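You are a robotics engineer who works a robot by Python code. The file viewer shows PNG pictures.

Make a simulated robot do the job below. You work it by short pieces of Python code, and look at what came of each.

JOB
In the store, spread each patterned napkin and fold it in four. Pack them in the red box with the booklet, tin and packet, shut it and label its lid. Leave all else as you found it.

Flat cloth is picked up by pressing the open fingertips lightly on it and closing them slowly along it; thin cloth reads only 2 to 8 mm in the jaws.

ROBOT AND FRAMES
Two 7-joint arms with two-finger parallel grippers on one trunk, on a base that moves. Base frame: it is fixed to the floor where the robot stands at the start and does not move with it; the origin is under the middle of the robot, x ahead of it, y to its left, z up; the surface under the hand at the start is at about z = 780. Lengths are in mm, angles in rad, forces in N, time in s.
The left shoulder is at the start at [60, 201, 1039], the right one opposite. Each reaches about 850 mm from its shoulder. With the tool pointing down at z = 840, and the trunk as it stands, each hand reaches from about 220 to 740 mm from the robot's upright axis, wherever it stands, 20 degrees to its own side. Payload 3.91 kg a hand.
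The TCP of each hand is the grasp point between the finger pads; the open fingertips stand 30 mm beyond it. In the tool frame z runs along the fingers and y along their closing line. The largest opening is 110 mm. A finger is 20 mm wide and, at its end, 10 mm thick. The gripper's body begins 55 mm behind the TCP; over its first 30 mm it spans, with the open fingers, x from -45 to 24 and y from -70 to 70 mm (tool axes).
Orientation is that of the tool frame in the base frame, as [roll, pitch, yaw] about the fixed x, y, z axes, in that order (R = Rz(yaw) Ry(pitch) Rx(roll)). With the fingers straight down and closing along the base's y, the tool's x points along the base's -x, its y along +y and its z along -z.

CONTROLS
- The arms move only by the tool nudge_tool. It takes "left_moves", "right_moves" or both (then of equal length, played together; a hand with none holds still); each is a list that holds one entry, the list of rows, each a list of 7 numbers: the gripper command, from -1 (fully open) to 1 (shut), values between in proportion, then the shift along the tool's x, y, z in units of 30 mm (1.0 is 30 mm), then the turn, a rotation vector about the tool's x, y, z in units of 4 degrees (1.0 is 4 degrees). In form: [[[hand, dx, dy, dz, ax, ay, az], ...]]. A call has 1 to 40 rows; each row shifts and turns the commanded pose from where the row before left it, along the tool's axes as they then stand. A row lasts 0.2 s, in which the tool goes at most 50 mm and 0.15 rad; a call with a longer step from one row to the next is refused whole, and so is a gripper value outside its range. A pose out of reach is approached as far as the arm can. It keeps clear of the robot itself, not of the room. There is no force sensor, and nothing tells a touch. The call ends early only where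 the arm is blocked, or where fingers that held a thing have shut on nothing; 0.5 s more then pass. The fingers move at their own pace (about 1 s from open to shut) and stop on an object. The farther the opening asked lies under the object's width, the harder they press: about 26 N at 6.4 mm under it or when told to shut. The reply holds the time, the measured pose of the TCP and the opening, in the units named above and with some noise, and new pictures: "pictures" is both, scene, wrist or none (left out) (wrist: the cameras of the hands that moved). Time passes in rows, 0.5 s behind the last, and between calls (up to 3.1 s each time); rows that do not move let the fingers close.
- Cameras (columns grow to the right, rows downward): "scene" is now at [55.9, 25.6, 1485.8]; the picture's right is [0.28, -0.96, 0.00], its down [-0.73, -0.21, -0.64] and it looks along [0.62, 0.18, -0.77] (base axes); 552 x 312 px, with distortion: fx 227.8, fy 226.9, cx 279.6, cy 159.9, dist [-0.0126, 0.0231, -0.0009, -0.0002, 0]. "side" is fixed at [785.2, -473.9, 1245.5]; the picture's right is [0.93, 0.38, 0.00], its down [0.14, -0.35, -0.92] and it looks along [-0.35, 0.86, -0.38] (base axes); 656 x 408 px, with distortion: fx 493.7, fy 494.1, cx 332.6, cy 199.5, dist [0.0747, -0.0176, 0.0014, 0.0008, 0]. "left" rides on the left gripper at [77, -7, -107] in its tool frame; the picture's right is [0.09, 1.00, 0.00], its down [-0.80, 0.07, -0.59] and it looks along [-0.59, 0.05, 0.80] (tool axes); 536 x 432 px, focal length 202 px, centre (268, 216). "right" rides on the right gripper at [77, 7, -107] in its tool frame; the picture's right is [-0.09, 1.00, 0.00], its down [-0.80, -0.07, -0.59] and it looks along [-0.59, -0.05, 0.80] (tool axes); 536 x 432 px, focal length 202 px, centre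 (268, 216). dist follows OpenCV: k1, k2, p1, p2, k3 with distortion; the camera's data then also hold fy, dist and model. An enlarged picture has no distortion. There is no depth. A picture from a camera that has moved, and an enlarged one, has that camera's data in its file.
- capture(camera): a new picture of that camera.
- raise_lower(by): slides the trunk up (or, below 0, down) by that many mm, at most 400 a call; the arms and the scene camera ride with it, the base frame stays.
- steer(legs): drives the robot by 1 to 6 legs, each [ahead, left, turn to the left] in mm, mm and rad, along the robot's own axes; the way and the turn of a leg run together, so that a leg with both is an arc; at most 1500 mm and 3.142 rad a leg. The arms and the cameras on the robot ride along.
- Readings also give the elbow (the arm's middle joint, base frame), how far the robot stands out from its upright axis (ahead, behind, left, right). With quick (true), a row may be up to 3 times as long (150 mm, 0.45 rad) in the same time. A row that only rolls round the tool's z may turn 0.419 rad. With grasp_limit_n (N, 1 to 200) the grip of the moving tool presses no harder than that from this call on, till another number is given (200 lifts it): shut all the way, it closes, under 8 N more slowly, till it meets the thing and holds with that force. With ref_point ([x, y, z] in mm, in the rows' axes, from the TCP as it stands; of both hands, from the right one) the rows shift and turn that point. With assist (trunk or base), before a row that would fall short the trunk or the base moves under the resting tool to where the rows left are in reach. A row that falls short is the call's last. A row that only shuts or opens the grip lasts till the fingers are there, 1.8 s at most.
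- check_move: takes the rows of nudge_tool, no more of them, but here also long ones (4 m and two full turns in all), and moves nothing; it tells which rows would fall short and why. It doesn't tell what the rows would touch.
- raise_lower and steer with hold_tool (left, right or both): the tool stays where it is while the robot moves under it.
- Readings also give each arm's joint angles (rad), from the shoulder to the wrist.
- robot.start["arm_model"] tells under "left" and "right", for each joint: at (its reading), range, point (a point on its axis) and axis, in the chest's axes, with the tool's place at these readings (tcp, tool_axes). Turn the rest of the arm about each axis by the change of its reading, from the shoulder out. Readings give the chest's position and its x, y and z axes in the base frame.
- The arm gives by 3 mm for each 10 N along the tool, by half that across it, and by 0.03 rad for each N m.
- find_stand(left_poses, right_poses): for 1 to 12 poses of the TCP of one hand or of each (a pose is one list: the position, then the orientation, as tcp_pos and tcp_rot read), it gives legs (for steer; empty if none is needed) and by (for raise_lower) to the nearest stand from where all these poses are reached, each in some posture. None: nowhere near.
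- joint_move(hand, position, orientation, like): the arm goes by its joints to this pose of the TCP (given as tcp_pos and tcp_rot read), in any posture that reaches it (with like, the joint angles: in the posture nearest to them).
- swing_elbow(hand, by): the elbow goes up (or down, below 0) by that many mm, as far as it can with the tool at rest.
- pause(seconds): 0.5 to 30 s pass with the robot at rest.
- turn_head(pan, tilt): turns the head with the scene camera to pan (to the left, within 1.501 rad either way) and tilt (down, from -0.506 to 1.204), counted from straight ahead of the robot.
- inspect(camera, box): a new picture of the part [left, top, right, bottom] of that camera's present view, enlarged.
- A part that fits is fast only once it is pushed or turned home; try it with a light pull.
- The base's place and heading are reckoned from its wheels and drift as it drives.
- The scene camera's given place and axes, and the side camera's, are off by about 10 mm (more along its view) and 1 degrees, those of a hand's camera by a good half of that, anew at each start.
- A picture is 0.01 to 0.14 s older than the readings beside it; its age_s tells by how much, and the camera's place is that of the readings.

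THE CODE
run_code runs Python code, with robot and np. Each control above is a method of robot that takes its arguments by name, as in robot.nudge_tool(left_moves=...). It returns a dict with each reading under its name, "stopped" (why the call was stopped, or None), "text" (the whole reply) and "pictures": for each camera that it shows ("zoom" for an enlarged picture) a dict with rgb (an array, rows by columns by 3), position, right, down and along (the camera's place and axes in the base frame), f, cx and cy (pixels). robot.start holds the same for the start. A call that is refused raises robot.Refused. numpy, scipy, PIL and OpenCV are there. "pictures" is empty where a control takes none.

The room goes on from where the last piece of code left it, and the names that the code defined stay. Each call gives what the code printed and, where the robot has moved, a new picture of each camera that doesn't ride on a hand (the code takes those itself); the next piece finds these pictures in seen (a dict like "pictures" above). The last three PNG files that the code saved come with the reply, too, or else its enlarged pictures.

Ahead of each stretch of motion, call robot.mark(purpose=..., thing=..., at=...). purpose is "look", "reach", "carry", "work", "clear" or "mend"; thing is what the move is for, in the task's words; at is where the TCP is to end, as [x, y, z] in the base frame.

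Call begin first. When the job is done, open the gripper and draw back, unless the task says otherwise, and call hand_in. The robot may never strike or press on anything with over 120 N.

Request:
begin()

```text
The code runs in /workdir/runs/start0.
time_s: 0.0
left_tcp_pos: [451.6, 431.3, 921.4]
left_tcp_rot: [-3.14, 0.0, -3.142]
left_grip_width: 110.0
left_joint angles: [0.415, 0.468, -0.038, 1.566, -0.358, 0.981, -0.267]
left_elbow: [200.0, 363.0, 1301.0]
right_tcp_pos: [306.5, -37.7, 938.1]
right_tcp_rot: [3.142, 0.0, 3.141]
right_grip_width: 110.0
right_joint angles: [-0.459, 0.445, 0.234, 2.143, -0.497, 0.857, 1.066]
right_elbow: [190.0, -246.0, 1348.0]
trunk travel left (down, up): [-483.0, 107.0]
robot x, y, heading: [-1.7, -1.0, 0.0]
stands out: [500.0, 290.0, 500.0, 320.0]
chest position: [1.7, 0.9, 1038.5]
chest axes: [[1.0, 0.0, -0.0016], [0.0, 1.0, -0.0009], [0.0016, 0.0009, 1.0]]
head pan, tilt: [0.283, 0.869]
at 0 s; pictures: scene, side
```

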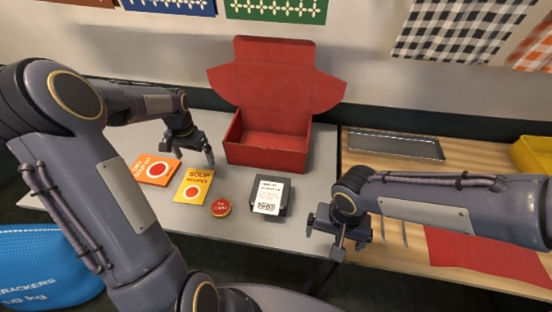

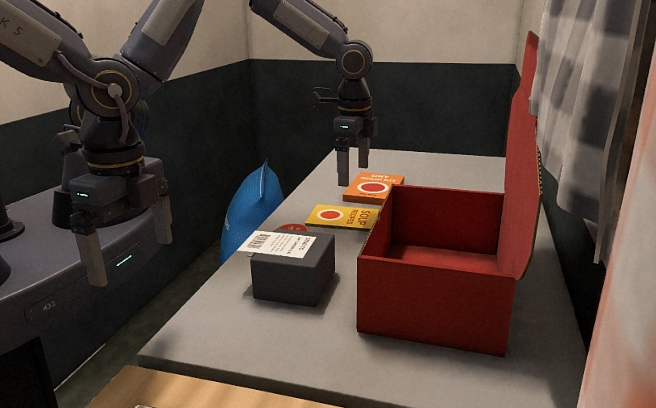

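```python
import numpy as np, json
from PIL import Image
print(robot.start.keys())
print(robot.start['text'])
print(json.dumps(robot.start['arm_model'], default=lambda o: np.array(o).tolist()))
def save(p, name, scale=1):
    im=Image.fromarray(np.array(p['rgb']).astype(np.uint8))
    if scale!=1: im=im.resize((int(im.width*scale),int(im.height*scale)),Image.LANCZOS)
    im.save(name)
r=robot.capture(camera='scene'); 
print(r.keys(), r['pictures'].keys(), r['pictures']['scene'].keys())
save(r['pictures']['scene'],'a.png',2.5)
r=robot.capture(camera='left'); save(r['pictures']['left'],'b.png',2)
r=robot.capture(camera='right'); save(r['pictures']['right'],'c.png',2)
```

```text
dict_keys(['stopped', 'text', 'time_s', 'left_tcp_pos', 'left_tcp_rot', 'left_grip_width', 'left_joint angles', 'left_elbow', 'right_tcp_pos', 'right_tcp_rot', 'right_grip_width', 'right_joint angles', 'right_elbow', 'trunk travel left (down, up)', 'robot x, y, heading', 'stands out', 'chest position', 'chest axes', 'head pan, tilt', 'pictures', 'arm_model'])
time_s: 0.0
left_tcp_pos: [451.6, 431.3, 921.4]
left_tcp_rot: [-3.14, 0.0, -3.142]
left_grip_width: 110.0
left_joint angles: [0.415, 0.468, -0.038, 1.566, -0.358, 0.981, -0.267]
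left_elbow: [200.0, 363.0, 1301.0]
right_tcp_pos: [306.5, -37.7, 938.1]
right_tcp_rot: [3.142, 0.0, 3.141]
right_grip_width: 110.0
right_joint angles: [-0.459, 0.445, 0.234, 2.143, -0.497, 0.857, 1.066]
right_elbow: [190.0, -246.0, 1348.0]
trunk travel left (down, up): [-483.0, 107.0]
robot x, y, heading: [-1.7, -1.0, 0.0]
stands out: [500.0, 290.0, 500.0, 320.0]
chest position: [1.7, 0.9, 1038.5]
chest axes: [[1.0, 0.0, -0.0016], [0.0, 1.0, -0.0009], [0.0016, 0.0009, 1.0]]
head pan, tilt: [0.283, 0.869]
{"left": {"at": [0.41452, 0.4681, -0.0391, 1.56626, -0.35744, 0.98122, -0.26704], "range": [[-2.25147, 2.25147], [-1.46608, 2.05949], [-2.56563, 2.56563], [0.03491, 2.6529], [-2.86234, 2.86234], [-2.00713, 2.00713], [-3.00197, 3.00197]], "point": [[58.5, 145.5, -150.7], [58.3, 200.5, 0.5], [100.0, 248.8, 79.3], [197.5, 361.4, 263.2], [277.6, 383.3, 207.8], [448.0, 429.8, 90.3], [448.2, 429.8, 20.3]], "axis": [[-0.0015, 0.3421, 0.9397], [-0.4023, 0.8601, -0.3138], [-0.4117, -0.4761, -0.7771], [-0.434, 0.8522, -0.2922], [-0.8032, -0.2191, 0.554], [-0.2638, 0.9646, -0.0009], [-0.0026, 0.0002, 1.0]], "slides": [false, false, false, false, false, false, false], "tcp": [448.6, 429.8, -114.7], "tool_axes": [[-1.0, 0.0002, -0.0026], [0.0002, 1.0, -0.0002], [0.0026, -0.0002, -1.0]]}, "right": {"at": [-0.4592, 0.44454, 0.23405, 2.14326, -0.49759, 0.85748, 1.06605], "range": [[-2.25147, 2.25147], [-1.46608, 2.05949], [-2.56563, 2.56563], [0.03491, 2.6529], [-2.86234, 2.86234], [-2.00713, 2.00713], [-3.00197, 3.00197]], "point": [[58.5, -147.0, -151.0], [58.3, -202.3, 0.1], [97.2, -215.6, 92.8], [188.1, -246.7, 309.1], [224.8, -180.5, 244.0], [302.8, -39.7, 105.7], [303.0, -39.6, 35.7]], "axis": [[0.0015, 0.3437, -0.9391], [-0.4438, 0.8418, 0.3074], [0.3839, -0.1313, 0.914], [-0.6194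, 0.6975, 0.3604], [0.3677, 0.6633, -0.6518], [-0.8754, 0.4835, -0.0018], [0.0032, 0.0021, -1.0]], "slides": [false, false, false, false, false, false, false], "tcp": [303.4, -39.3, -99.3], "tool_axes": [[-1.0, -0.0001, -0.0032], [-0.0001, 1.0, 0.0021], [0.0032, 0.0021, -1.0]]}}
dict_keys(['stopped', 'text', 'taken', 'pictures']) dict_keys(['scene']) dict_keys(['position', 'right', 'down', 'along', 'f', 'cx', 'cy', 'fy', 'dist', 'model', 'age_s', 'rgb'])
at 0 s; pictures: a.png, b.png, c.png
```

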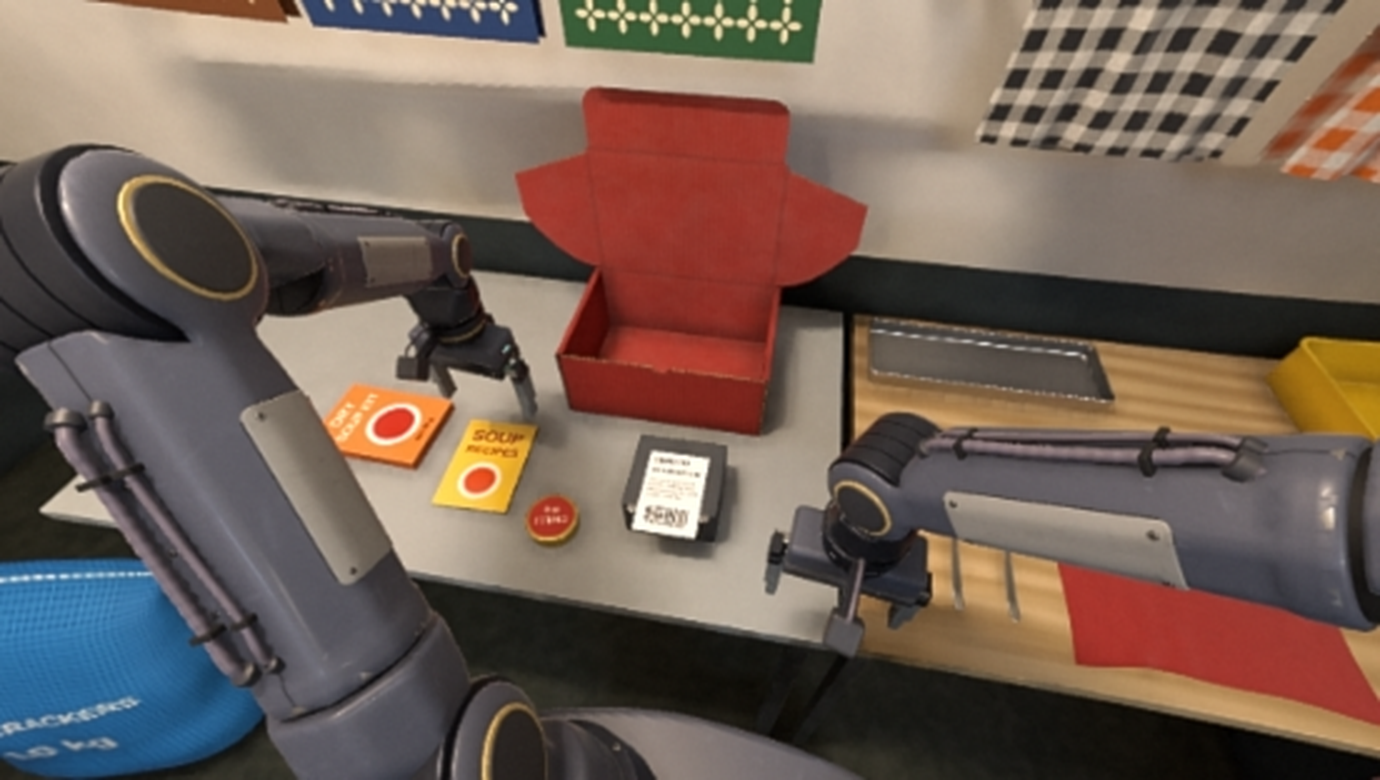

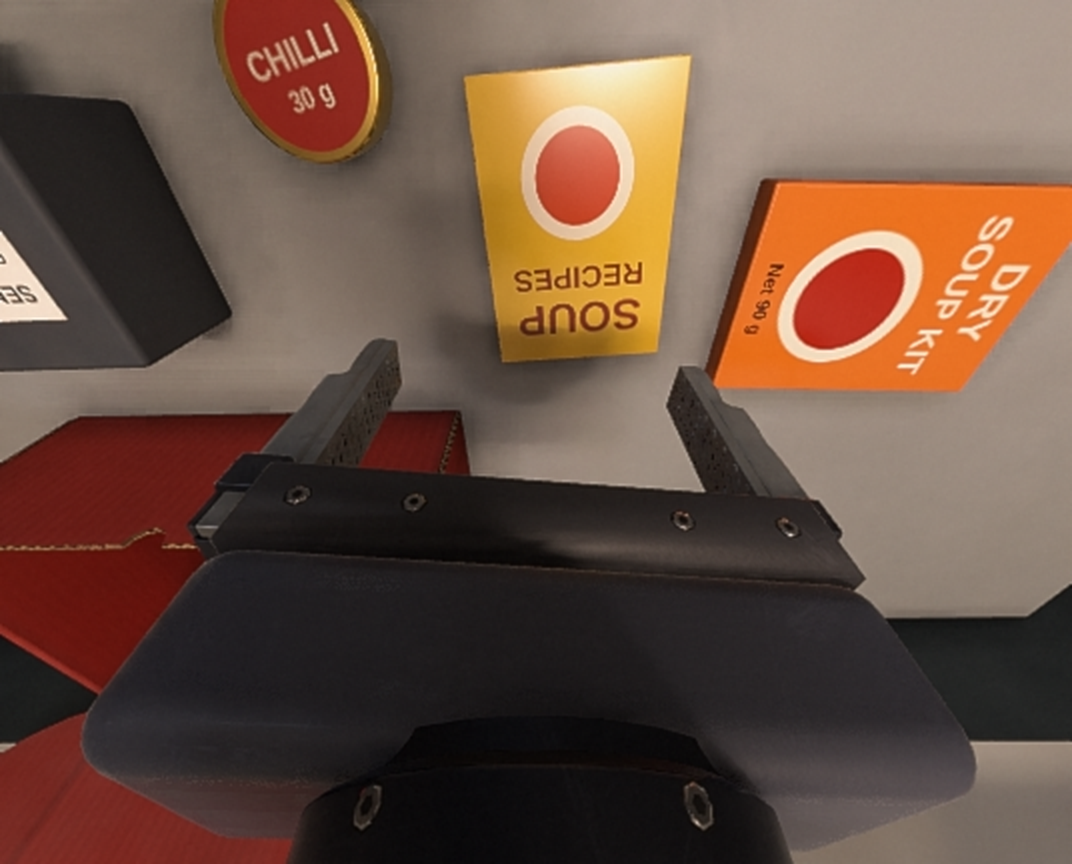

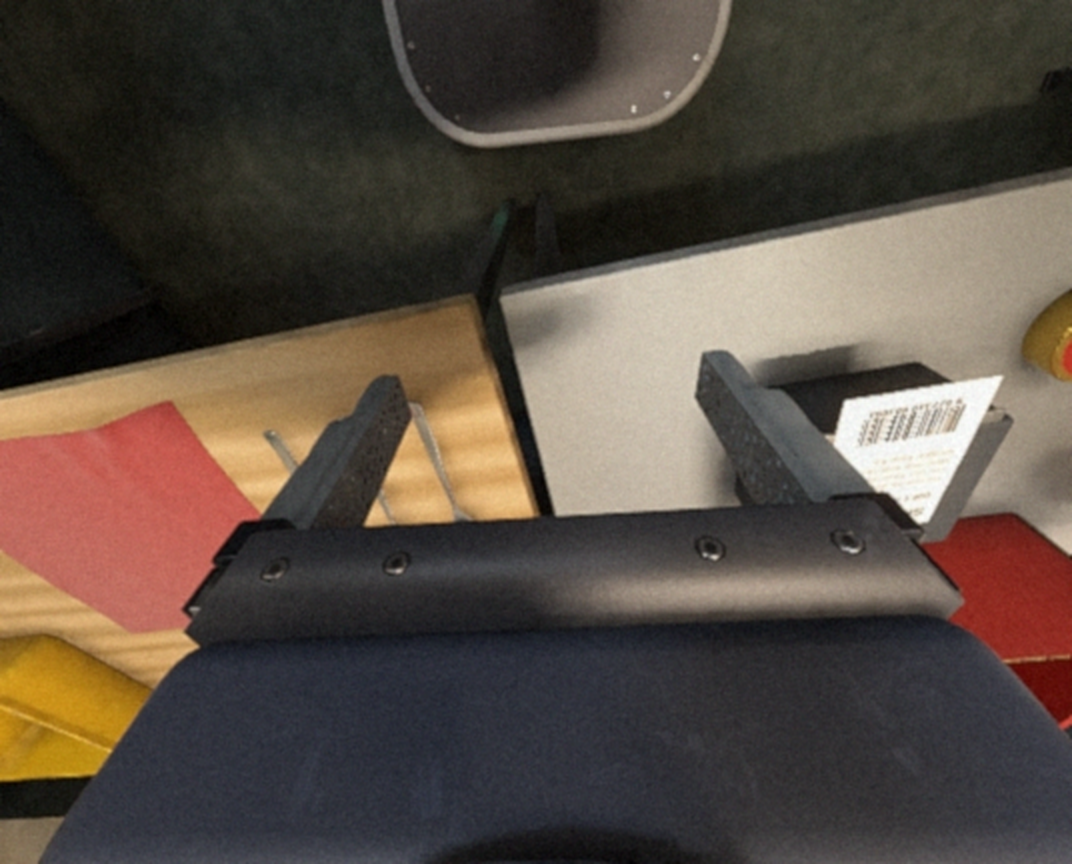

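```python
P0=robot.capture(camera='scene')['pictures']['scene']
S0=robot.capture(camera='side')['pictures']['side']
save(S0,'c.png',2)
robot.mark(purpose='look',thing='patterned napkins',at=[306,-38,938])
r=robot.turn_head(pan=-0.75,tilt=0.6)
P1=r['pictures']['scene']; save(P1,'a.png',2.5)
print(r['text'])
```

```text
time_s: 1.7
left_tcp_pos: [451.7, 431.3, 921.3]
left_tcp_rot: [-3.138, -0.002, -3.142]
left_grip_width: 110.0
left_joint angles: [0.415, 0.469, -0.038, 1.566, -0.356, 0.983, -0.267]
left_elbow: [200.0, 363.0, 1301.0]
right_tcp_pos: [306.8, -37.7, 938.1]
right_tcp_rot: [3.142, -0.002, 3.141]
right_grip_width: 110.0
right_joint angles: [-0.459, 0.445, 0.234, 2.142, -0.497, 0.859, 1.065]
right_elbow: [191.0, -245.0, 1347.0]
trunk travel left (down, up): [-483.0, 107.0]
robot x, y, heading: [-1.7, -1.0, 0.0]
stands out: [500.0, 290.0, 500.0, 320.0]
chest position: [1.7, 0.9, 1038.5]
chest axes: [[1.0, 0.0, -0.0016], [0.0, 1.0, -0.0008], [0.0016, 0.0008, 1.0]]
head pan, tilt: [-0.75, 0.599]
at 2 s; pictures: scene, side, c.png, a.png
```

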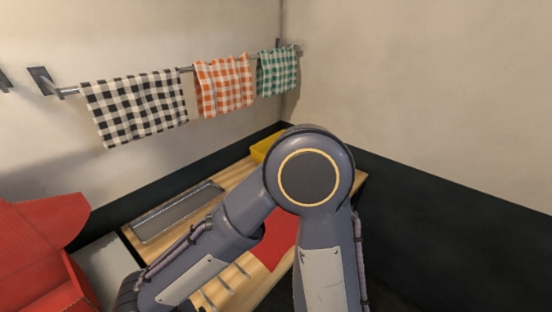

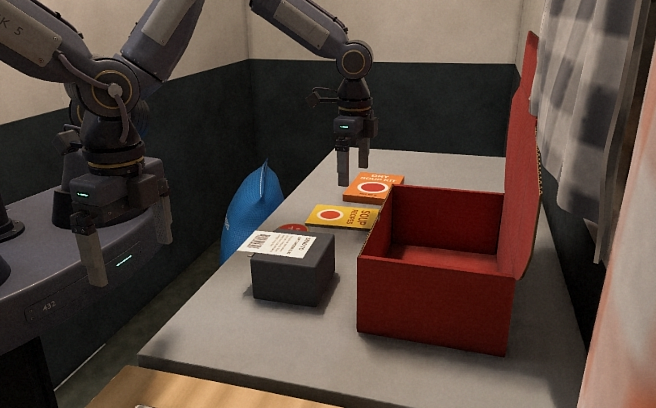

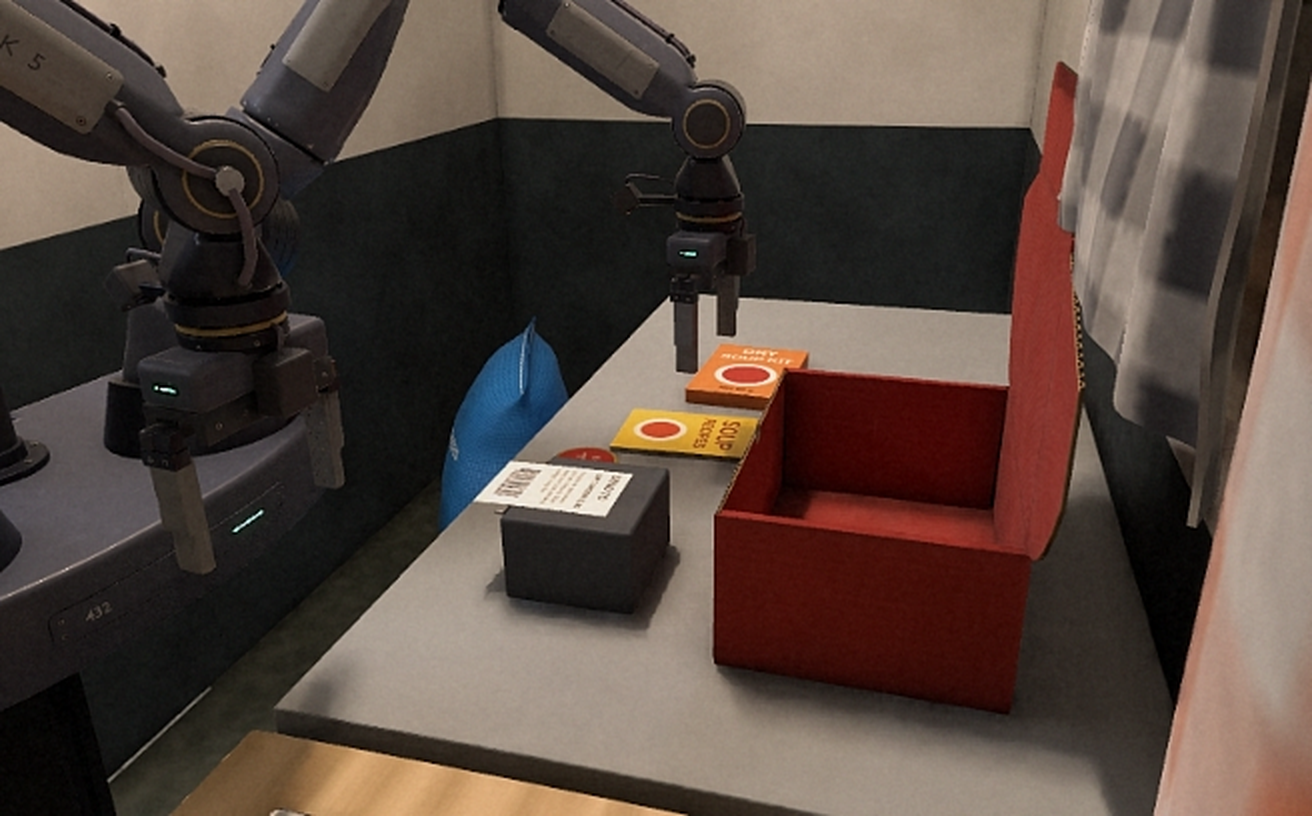

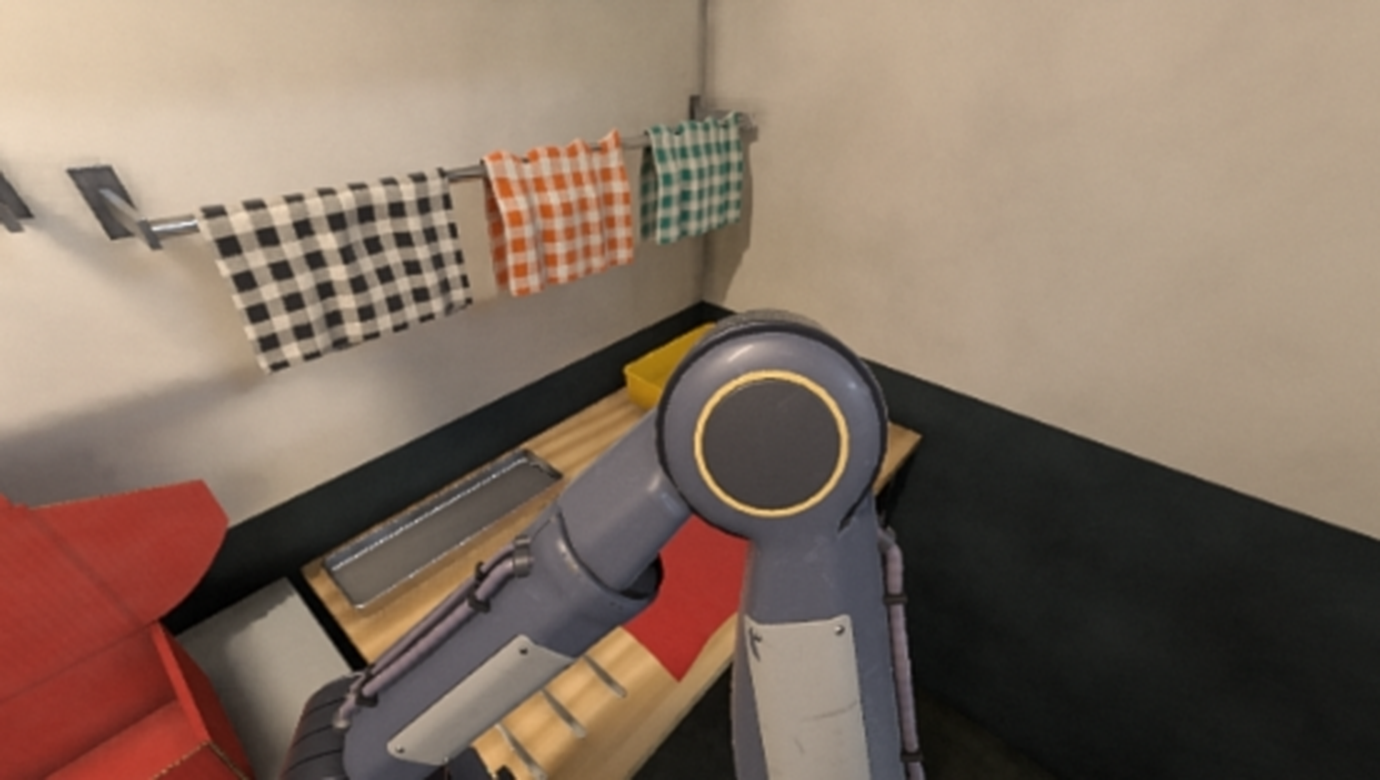

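```python
z=robot.inspect(camera='scene',box=[60,20,330,170]); save(z['pictures']['zoom'],'b.png')
print(z['pictures']['zoom']['rgb'].shape)
r=robot.turn_head(pan=0.75,tilt=0.35)
P2=r['pictures']['scene']; save(P2,'a.png',2.5)
```

```text
(315, 552, 3)
at 4 s; pictures: scene, side, b.png, a.png
```

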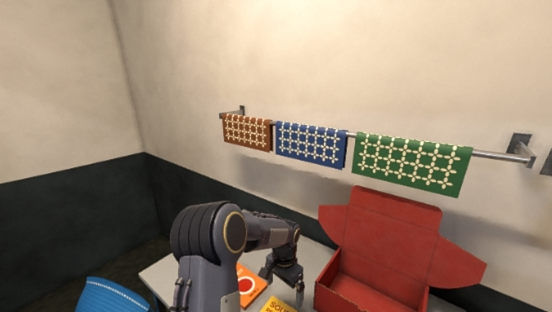

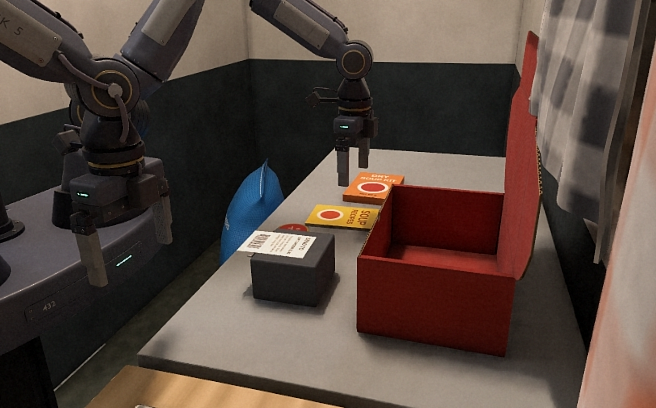

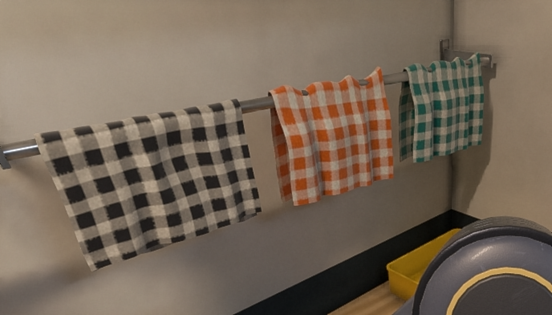

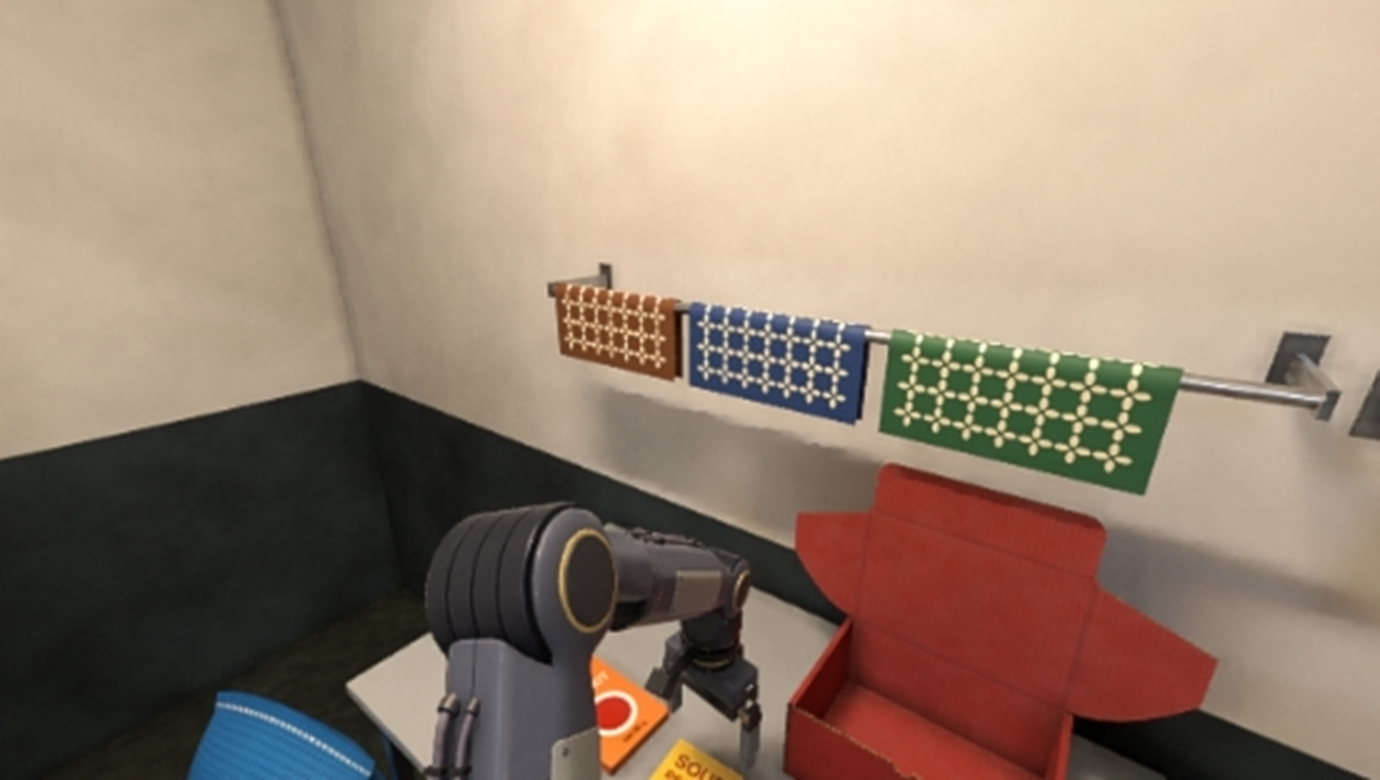

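```python
z=robot.inspect(camera='scene',box=[340,115,490,205]); save(z['pictures']['zoom'],'b.png',2)
z=robot.inspect(camera='scene',box=[210,95,360,185]); save(z['pictures']['zoom'],'c.png',2)
r=robot.turn_head(pan=1.5,tilt=0.45)
P3=r['pictures']['scene']; save(P3,'a.png',2)
```

```text
at 5 s; pictures: scene, side, b.png, c.png, a.png
```

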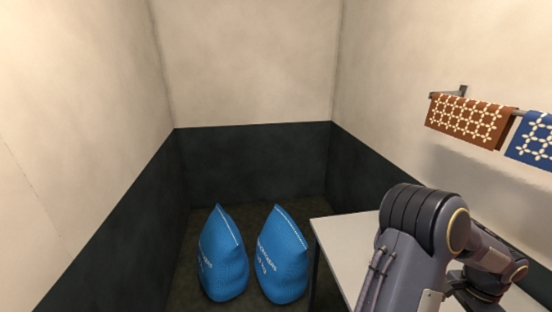

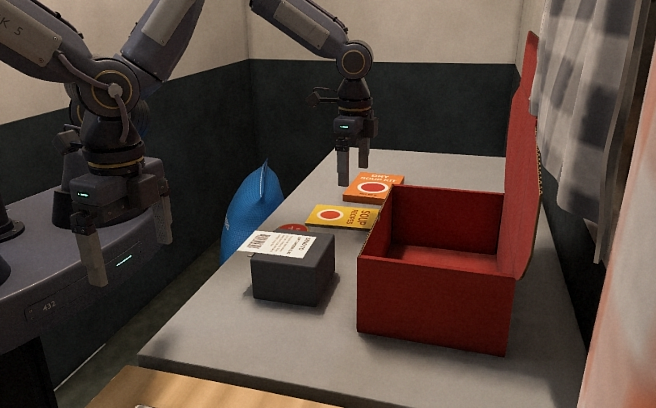

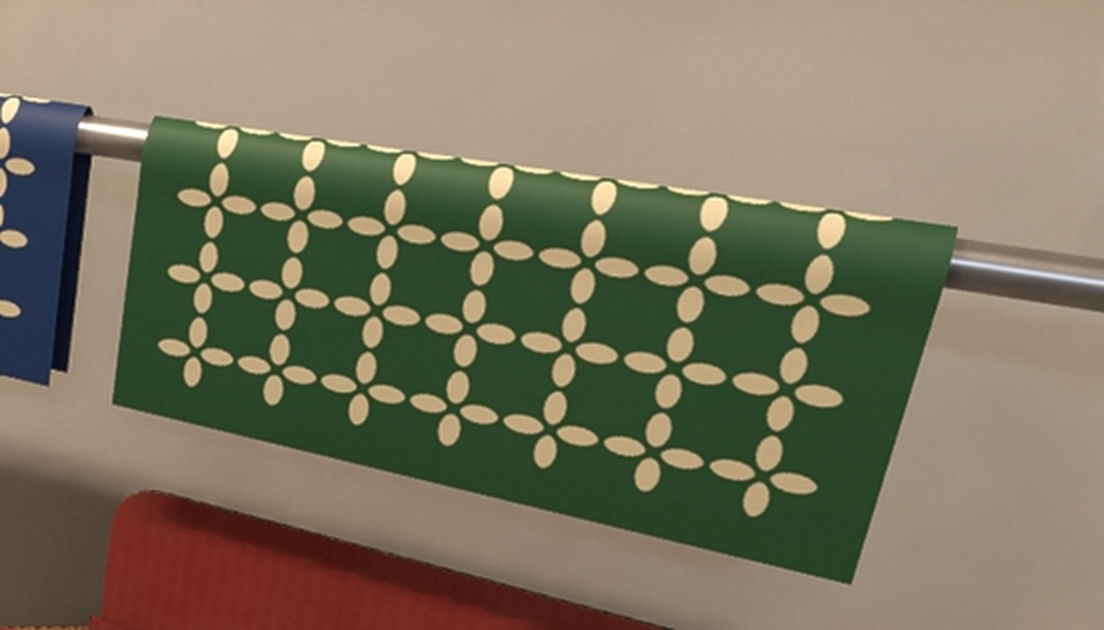

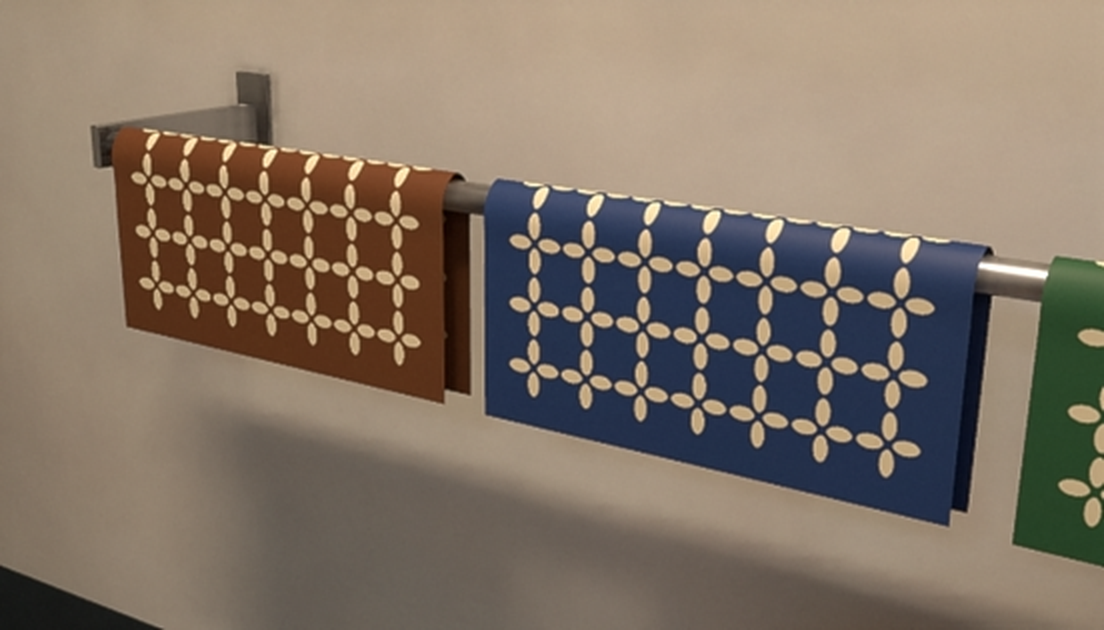

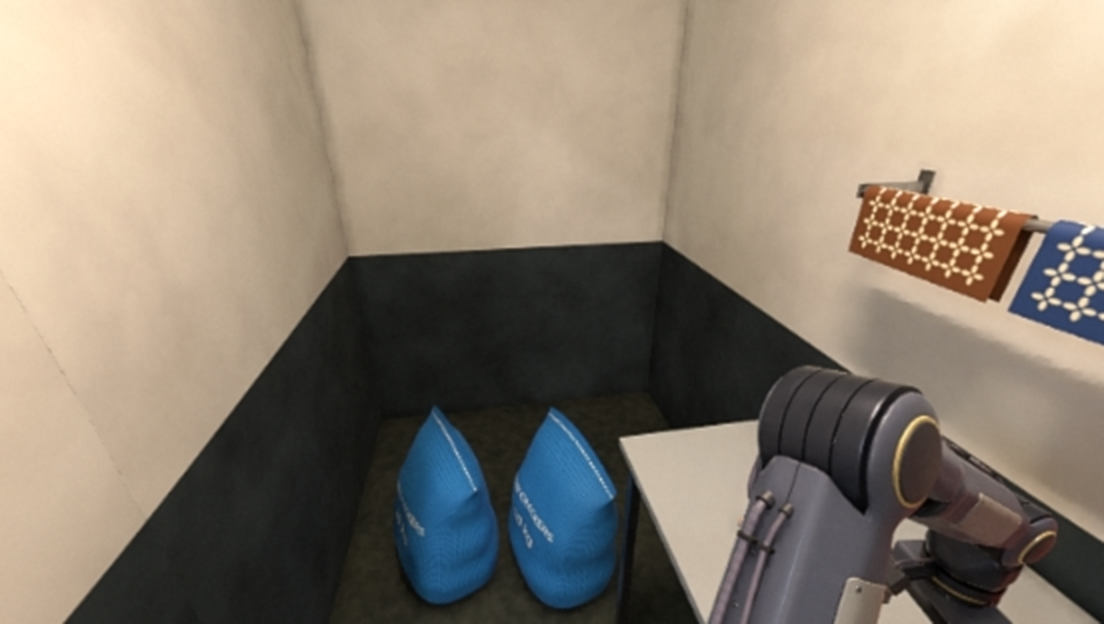

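```python
r=robot.turn_head(pan=-1.35,tilt=0.55)
P4=r['pictures']['scene']; save(P4,'a.png',2.5)
```

```text
at 8 s; pictures: scene, side, a.png
```

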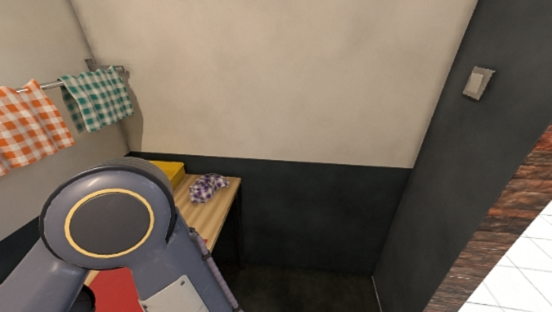

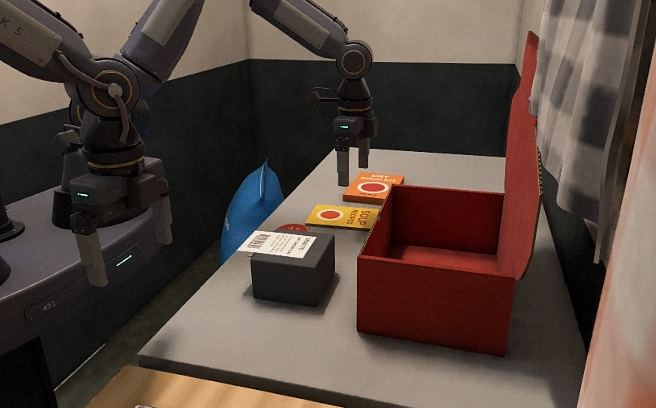

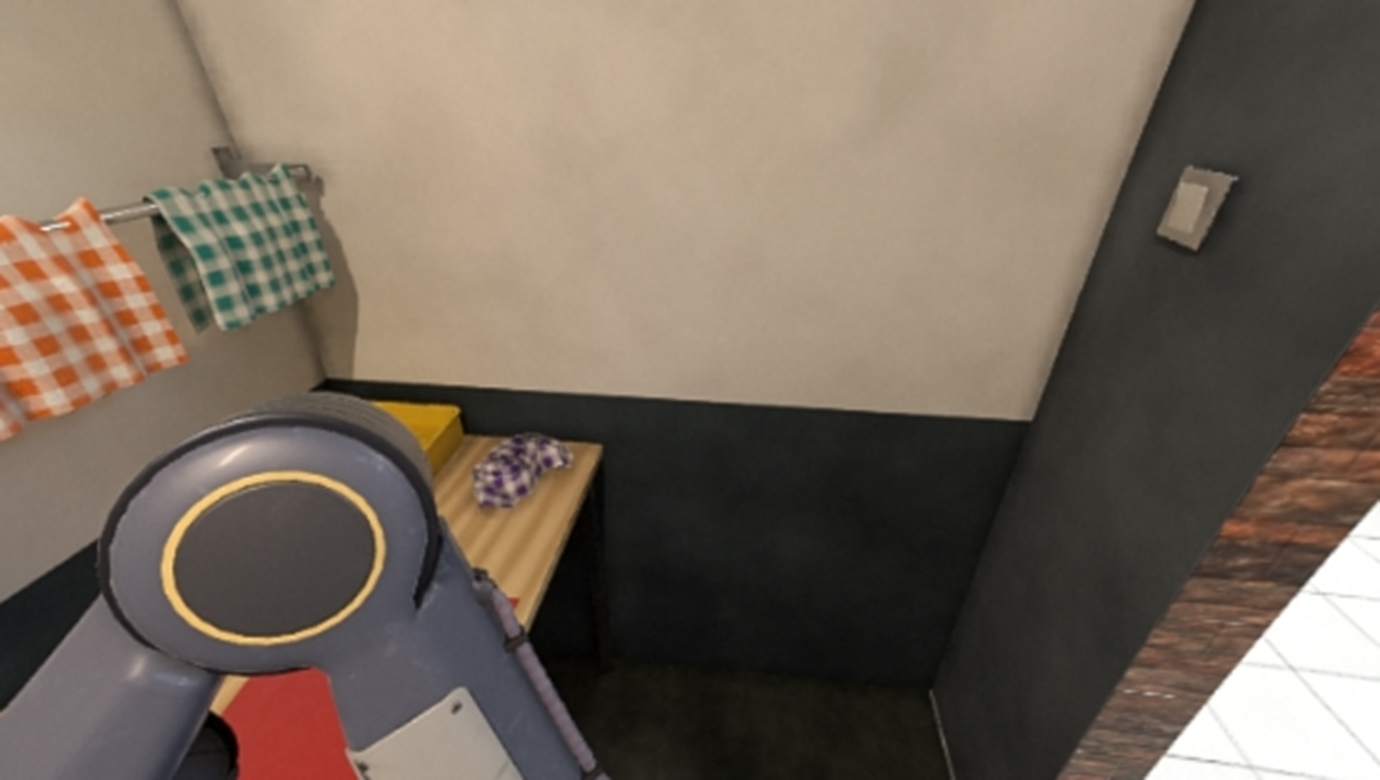

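```python
import cv2
from scipy.spatial.transform import Rotation as Rot
def Kof(p):
    return np.array([[p['f'],0,p['cx']],[0,p.get('fy',p['f']) or p['f'],p['cy']],[0,0,1.]])
def Dof(p):
    d=p.get('dist',None)
    return np.zeros(5) if d is None else np.array(d,float)
def Rof(p): return np.array([p['right'],p['down'],p['along']],float).T
def ray(p,u,v):
    xy=cv2.undistortPoints(np.array([[[u,v]]],float),Kof(p),Dof(p))[0,0]
    d=Rof(p)@np.array([xy[0],xy[1],1.]); return np.array(p['position'],float), d/np.linalg.norm(d)
def onz(p,u,v,z,s=1):
    if s!=1: u=(u+.5)/s-.5; v=(v+.5)/s-.5
    o,d=ray(p,u,v); return o+d*(z-o[2])/d[2]
def proj(p,X):
    X=np.atleast_2d(np.array(X,float)); c=(X-np.array(p['position']))@Rof(p)
    uv,_=cv2.projectPoints(c,np.zeros(3),np.zeros(3),Kof(p),Dof(p)); return uv[:,0,:]
def tri(obs):
    A=np.zeros((3,3));b=np.zeros(3);rs=[]
    for ob in obs:
        p,u,v=ob[:3]; s=ob[3] if len(ob)>3 else 1
        u=(u+.5)/s-.5; v=(v+.5)/s-.5
        o,d=ray(p,u,v); M=np.eye(3)-np.outer(d,d);A+=M;b+=M@o;rs.append((o,M))
    X=np.linalg.solve(A,b); return X,[round(float(np.linalg.norm(M@(X-o))),1) for o,M in rs]
np.set_printoptions(precision=1,suppress=True)
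z=robot.inspect(camera='scene',box=[160,150,250,215]); Z=z['pictures']['zoom']; save(Z,'b.png',2)
print({k:v for k,v in Z.items() if k!='rgb'})
print('napkin',onz(P4,520,470,790,2.5),'table corner',onz(P4,603,445,780,2.5), 'bin', onz(P4,462,435,780,2.5))
print('floor corners',onz(P4,932,690,0,2.5),onz(P4,610,660,0,2.5),onz(P4,950,778,0,2.5))
print('grey table', onz(P0,40,512,780,2.5),onz(P0,842,312,780,2.5),onz(P0,845,645,780,2.5), onz(P3,620,438,780,2))
print('wood', onz(P0,853,315,780,2.5),onz(P0,1380,748,780,2.5), onz(P1,920,435,780,2.5))
print('red', onz(P0,1076,663,780,2.5),onz(P0,1058,567,780,2.5), onz(P0,1378,720,780,2.5), onz(P4,517,600,780,2.5))
print('box', onz(P0,570,408,780,2.5),onz(P0,762,435,780,2.5), onz(S0,715,662,780,2),onz(S0,1010,712,780,2))
print('floor left', onz(P3,380,417,0,2),onz(P3,650,393,0,2), onz(P3,335,620,0,2), onz(P3,450,603,0,2), onz(P3,565,607,0,2))
print('door', onz(P4,1180,778,0,2.5), onz(P4,1378,505,0,2.5))
print('tray', onz(P0,870,320,790,2.5),onz(P0,1113,402,790,2.5))
```

```text
{'position': array([  -5. ,  -98.9, 1516.7]), 'right': array([-1. , -0.2,  0. ]), 'down': array([-0.1,  0.5, -0.9]), 'along': array([ 0.2, -0.8, -0.5]), 'f': 1095.4, 'cx': 635.2, 'cy': 47.6, 'age_s': 0.024}
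napkin [ 552.5 -912.8  790. ] table corner [  424.7 -1045.6   780. ] bin [  748.9 -1011.    780. ]
floor corners [ -435.5 -1149.3     0. ] [  472.5 -1038.5     0. ] [-450.1 -922.7    0. ]
grey table [183.2 996.8 780. ] [908.3  -3.4 780. ] [307.5 -81.7 780. ] [190.3 972.5 780. ]
wood [905.6 -24.1 780. ] [ 367.5 -621.   780. ] [  420.1 -1047.5   780. ]
red [ 362.9 -342.1  780. ] [ 483.2 -335.7  780. ] [ 397.1 -632.   780. ] [ 406.4 -621.5  780. ]
box [552.9 386.3 780. ] [586.   79.5 780. ] [586.3 107.4 780. ] [792.8 135.8 780. ]
floor left [-839.5 2138.6    0. ] [ 657.8 2250.6    0. ] [-685.3 1067.5    0. ] [-320.8 1093.8    0. ] [  64.4 1051.6    0. ]
door [ -989.6 -1055.7    -0. ] [-2184.7 -2343.2     0. ]
tray [888.5 -54.6 790. ] [ 798.6 -444.9  790. ]
at 8 s; pictures: b.png
```

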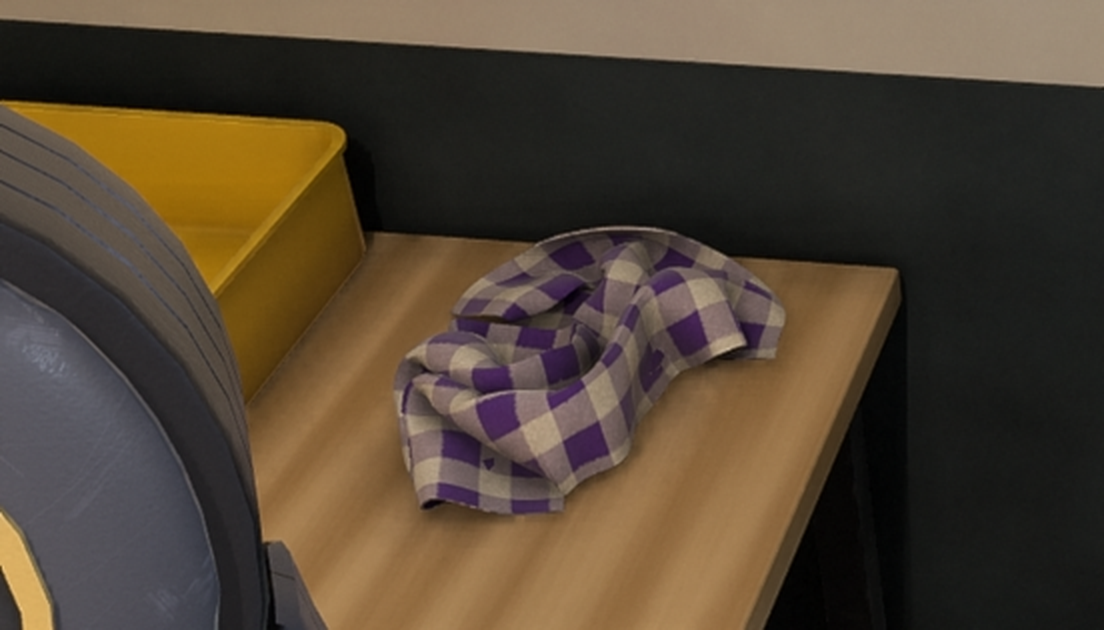

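```python
def zoom(cam,box,name,s=2):
    z=robot.inspect(camera=cam,box=[int(b) for b in box])['pictures']['zoom']; save(z,name,s); return z
Zs1=zoom('side',[345,170,555,370],'a.png')
Zs2=zoom('side',[225,205,355,315],'b.png')
Zs3=zoom('side',[440,20,656,300],'c.png')
```

```text
at 8 s; pictures: a.png, b.png, c.png
```

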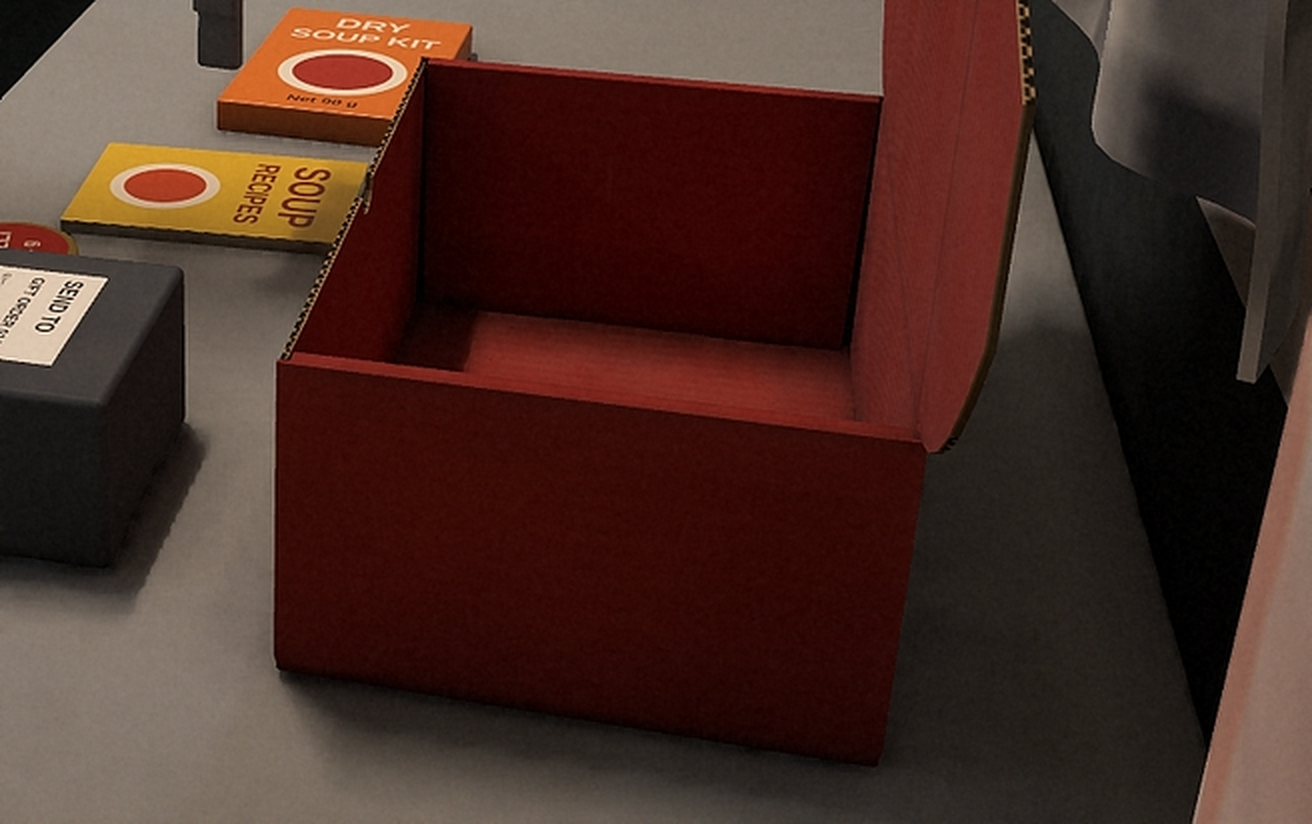

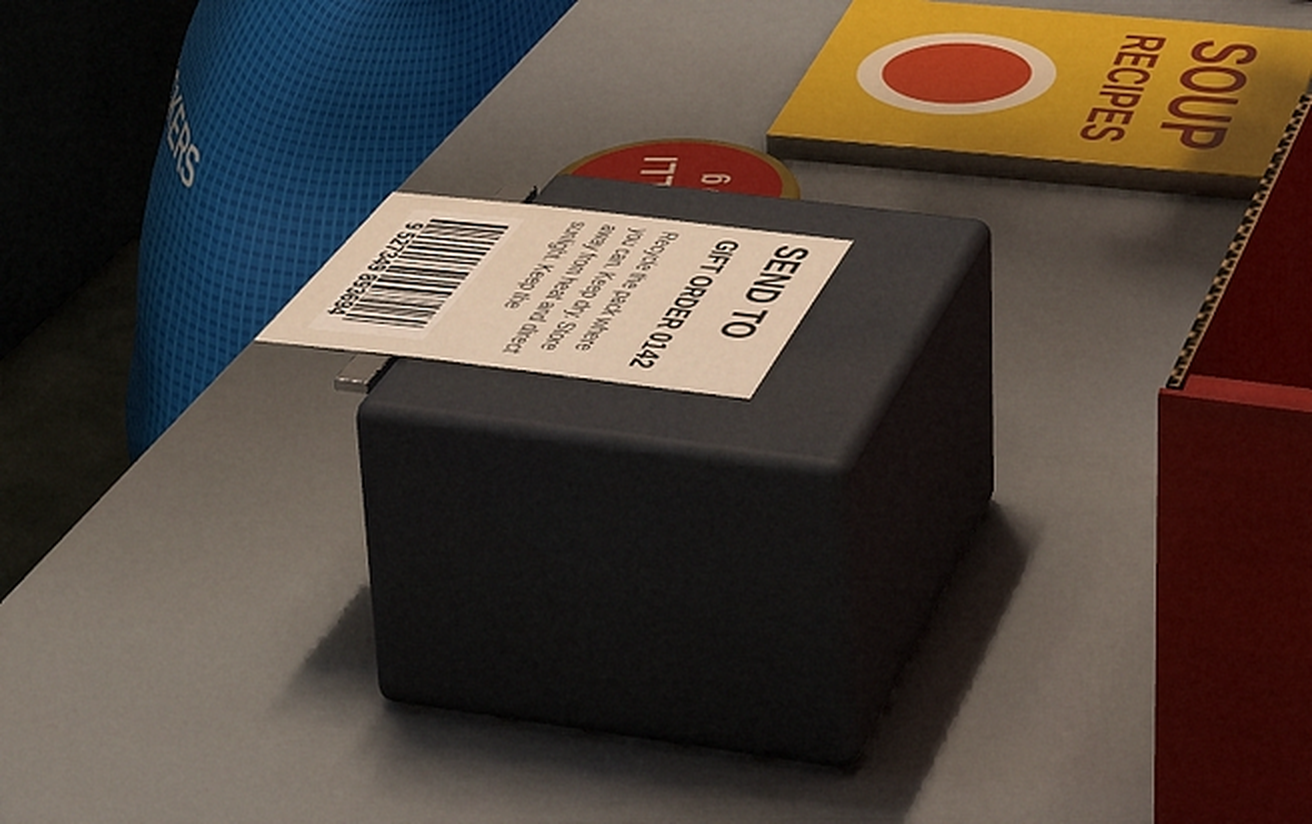

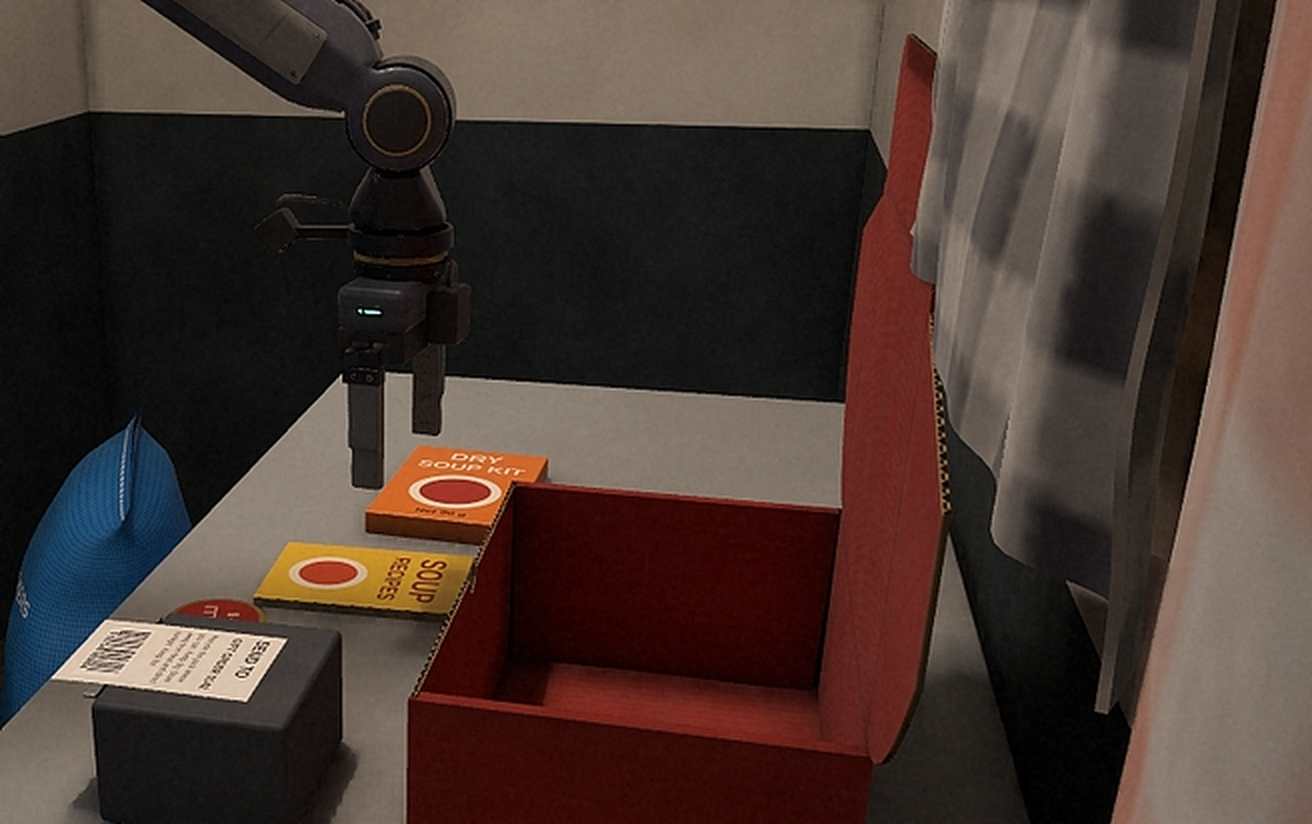

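```python
L0=robot.capture(camera='left')['pictures']['left']; R0=robot.capture(camera='right')['pictures']['right']
TH=np.radians(6.5)
def uv(X,th=TH):
    X=np.array(X,float); c,s=np.cos(th),np.sin(th); return np.array([c*X[0]+s*X[1],-s*X[0]+c*X[1]]+list(X[2:]))
def xy(U,th=TH): return uv(U,-th)
def T(name,obs):
    X,e=tri(obs); print(name,X,'uv',uv(X),e); return X
T('box FR top',[(P0,770,381,2.5),(S0,716,513,2)])
T('box FL top',[(P0,556,354,2.5),(S0,786,369,2)])
T('box FR bot',[(P0,762,435,2.5),(S0,715,662,2)])
T('box BR top',[(P0,781,288,2.5),(S0,1030,556,2)])
T('box BL top',[(P0,597,267,2.5),(S0,1008,388,2)])
T('wingR tip',[(P0,867,207,2.5),(S0,1083,388,2)])
T('flap TL',[(P0,588,90,2.5),(S0,1060,62,2)])
T('label FR',[(P0,696,539,2.5),(S0,474,501,2),(R0,846,400,2)])
T('label FL',[(P0,632,529,2.5),(S0,511,462,2),(R0,1003,376,2)])
T('label BR',[(P0,710,459,2.5),(S0,606,516,2)])
T('label BL',[(P0,651,451,2.5),(S0,632,474,2),(L0,66,319,2)])
T('book FR',[(P0,505,511,2.5),(S0,610,444,2),(L0,465,77,2)])
T('book FL',[(P0,433,503,2.5),(S0,634,409,2),(L0,691,56,2)])
T('book BR',[(P0,538,425,2.5),(L0,502,362,2)])
T('book BL',[(P0,472,419,2.5),(L0,657,352,2)])
T('pack FR',[(P0,413,462,2.5),(S0,686,389,2),(L0,777,181,2)])
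T('pack BR',[(P0,453,400,2.5),(L0,715,387,2)])
T('pack BL',[(P0,355,385,2.5),(S0,809,351,2),(L0,961,392,2)])
print('left fingertips true',451.6,431.3-55-5,921.4-30)
T('Ltip R',[(P0,530,416,2.5),(S0,686,372,2),(L0,385,343,2)])
print(robot.check_move(right_moves=[[[-1,-3,-3,-2,0,0,0]]])['text'])
```

```text
box FR top [587.1  82.9 913.2] uv [592.7  15.9 913.2] [7.7, 7.7]
box FL top [553.2 385.1 909.2] uv [593.2 320.  909.2] [4.5, 4.5]
box FR bot [587.1  84.3 789.9] uv [592.9  17.3 789.9] [8.6, 8.6]
box BR top [786.6 105.1 914.5] uv [793.5  15.3 914.5] [7.0, 7.0]
box BL top [752.1 404.5 913.4] uv [793.  316.8 913.4] [3.5, 3.5]
wingR tip [ 798.     3.9 1066.4] uv [ 793.3  -86.5 1066.4] [5.5, 5.5]
flap TL [ 755.9  376.8 1189.3] uv [ 793.7  288.8 1189.3] [2.6, 2.6]
label FR [360.8 125.  856.8] uv [372.6  83.4 856.8] [10.2, 8.9, 2.4]
label FL [351.9 201.9 856.4] uv [372.4 160.7 856.4] [8.7, 7.3, 2.0]
label BR [476.2 136.9 859.4] uv [488.6  82.2 859.4] [8.4, 8.4]
label BL [463.  218.  855.1] uv [484.7 164.2 855.1] [6.2, 8.3, 5.3]
book FR [357.1 392.7 792.3] uv [399.2 349.8 792.3] [6.1, 7.4, 2.0]
book FL [340.9 492.3 791.4] uv [394.4 450.6 791.4] [5.8, 7.6, 4.2]
book BR [494.8 411.7 794.3] uv [538.3 353.1 794.3] [2.8, 2.8]
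book BL [468.1 501.8 813.4] uv [521.9 445.5 813.4] [0.2, 0.2]
pack FR [384.3 546.5 803.3] uv [443.7 499.5 803.3] [4.3, 8.1, 7.4]
pack BR [471.4 524.9 845.6] uv [527.8 468.2 845.6] [1.1, 1.1]
pack BL [488.9 726.6 800.6] uv [568.  666.6 800.6] [3.8, 10.6, 10.5]
left fingertips true 451.6 371.3 891.4
Ltip R [447.4 377.2 892.6] uv [487.2 324.1 892.6] [2.7, 10.2, 8.5]
every row is in reach
at 8 s; pictures: scene, side
```

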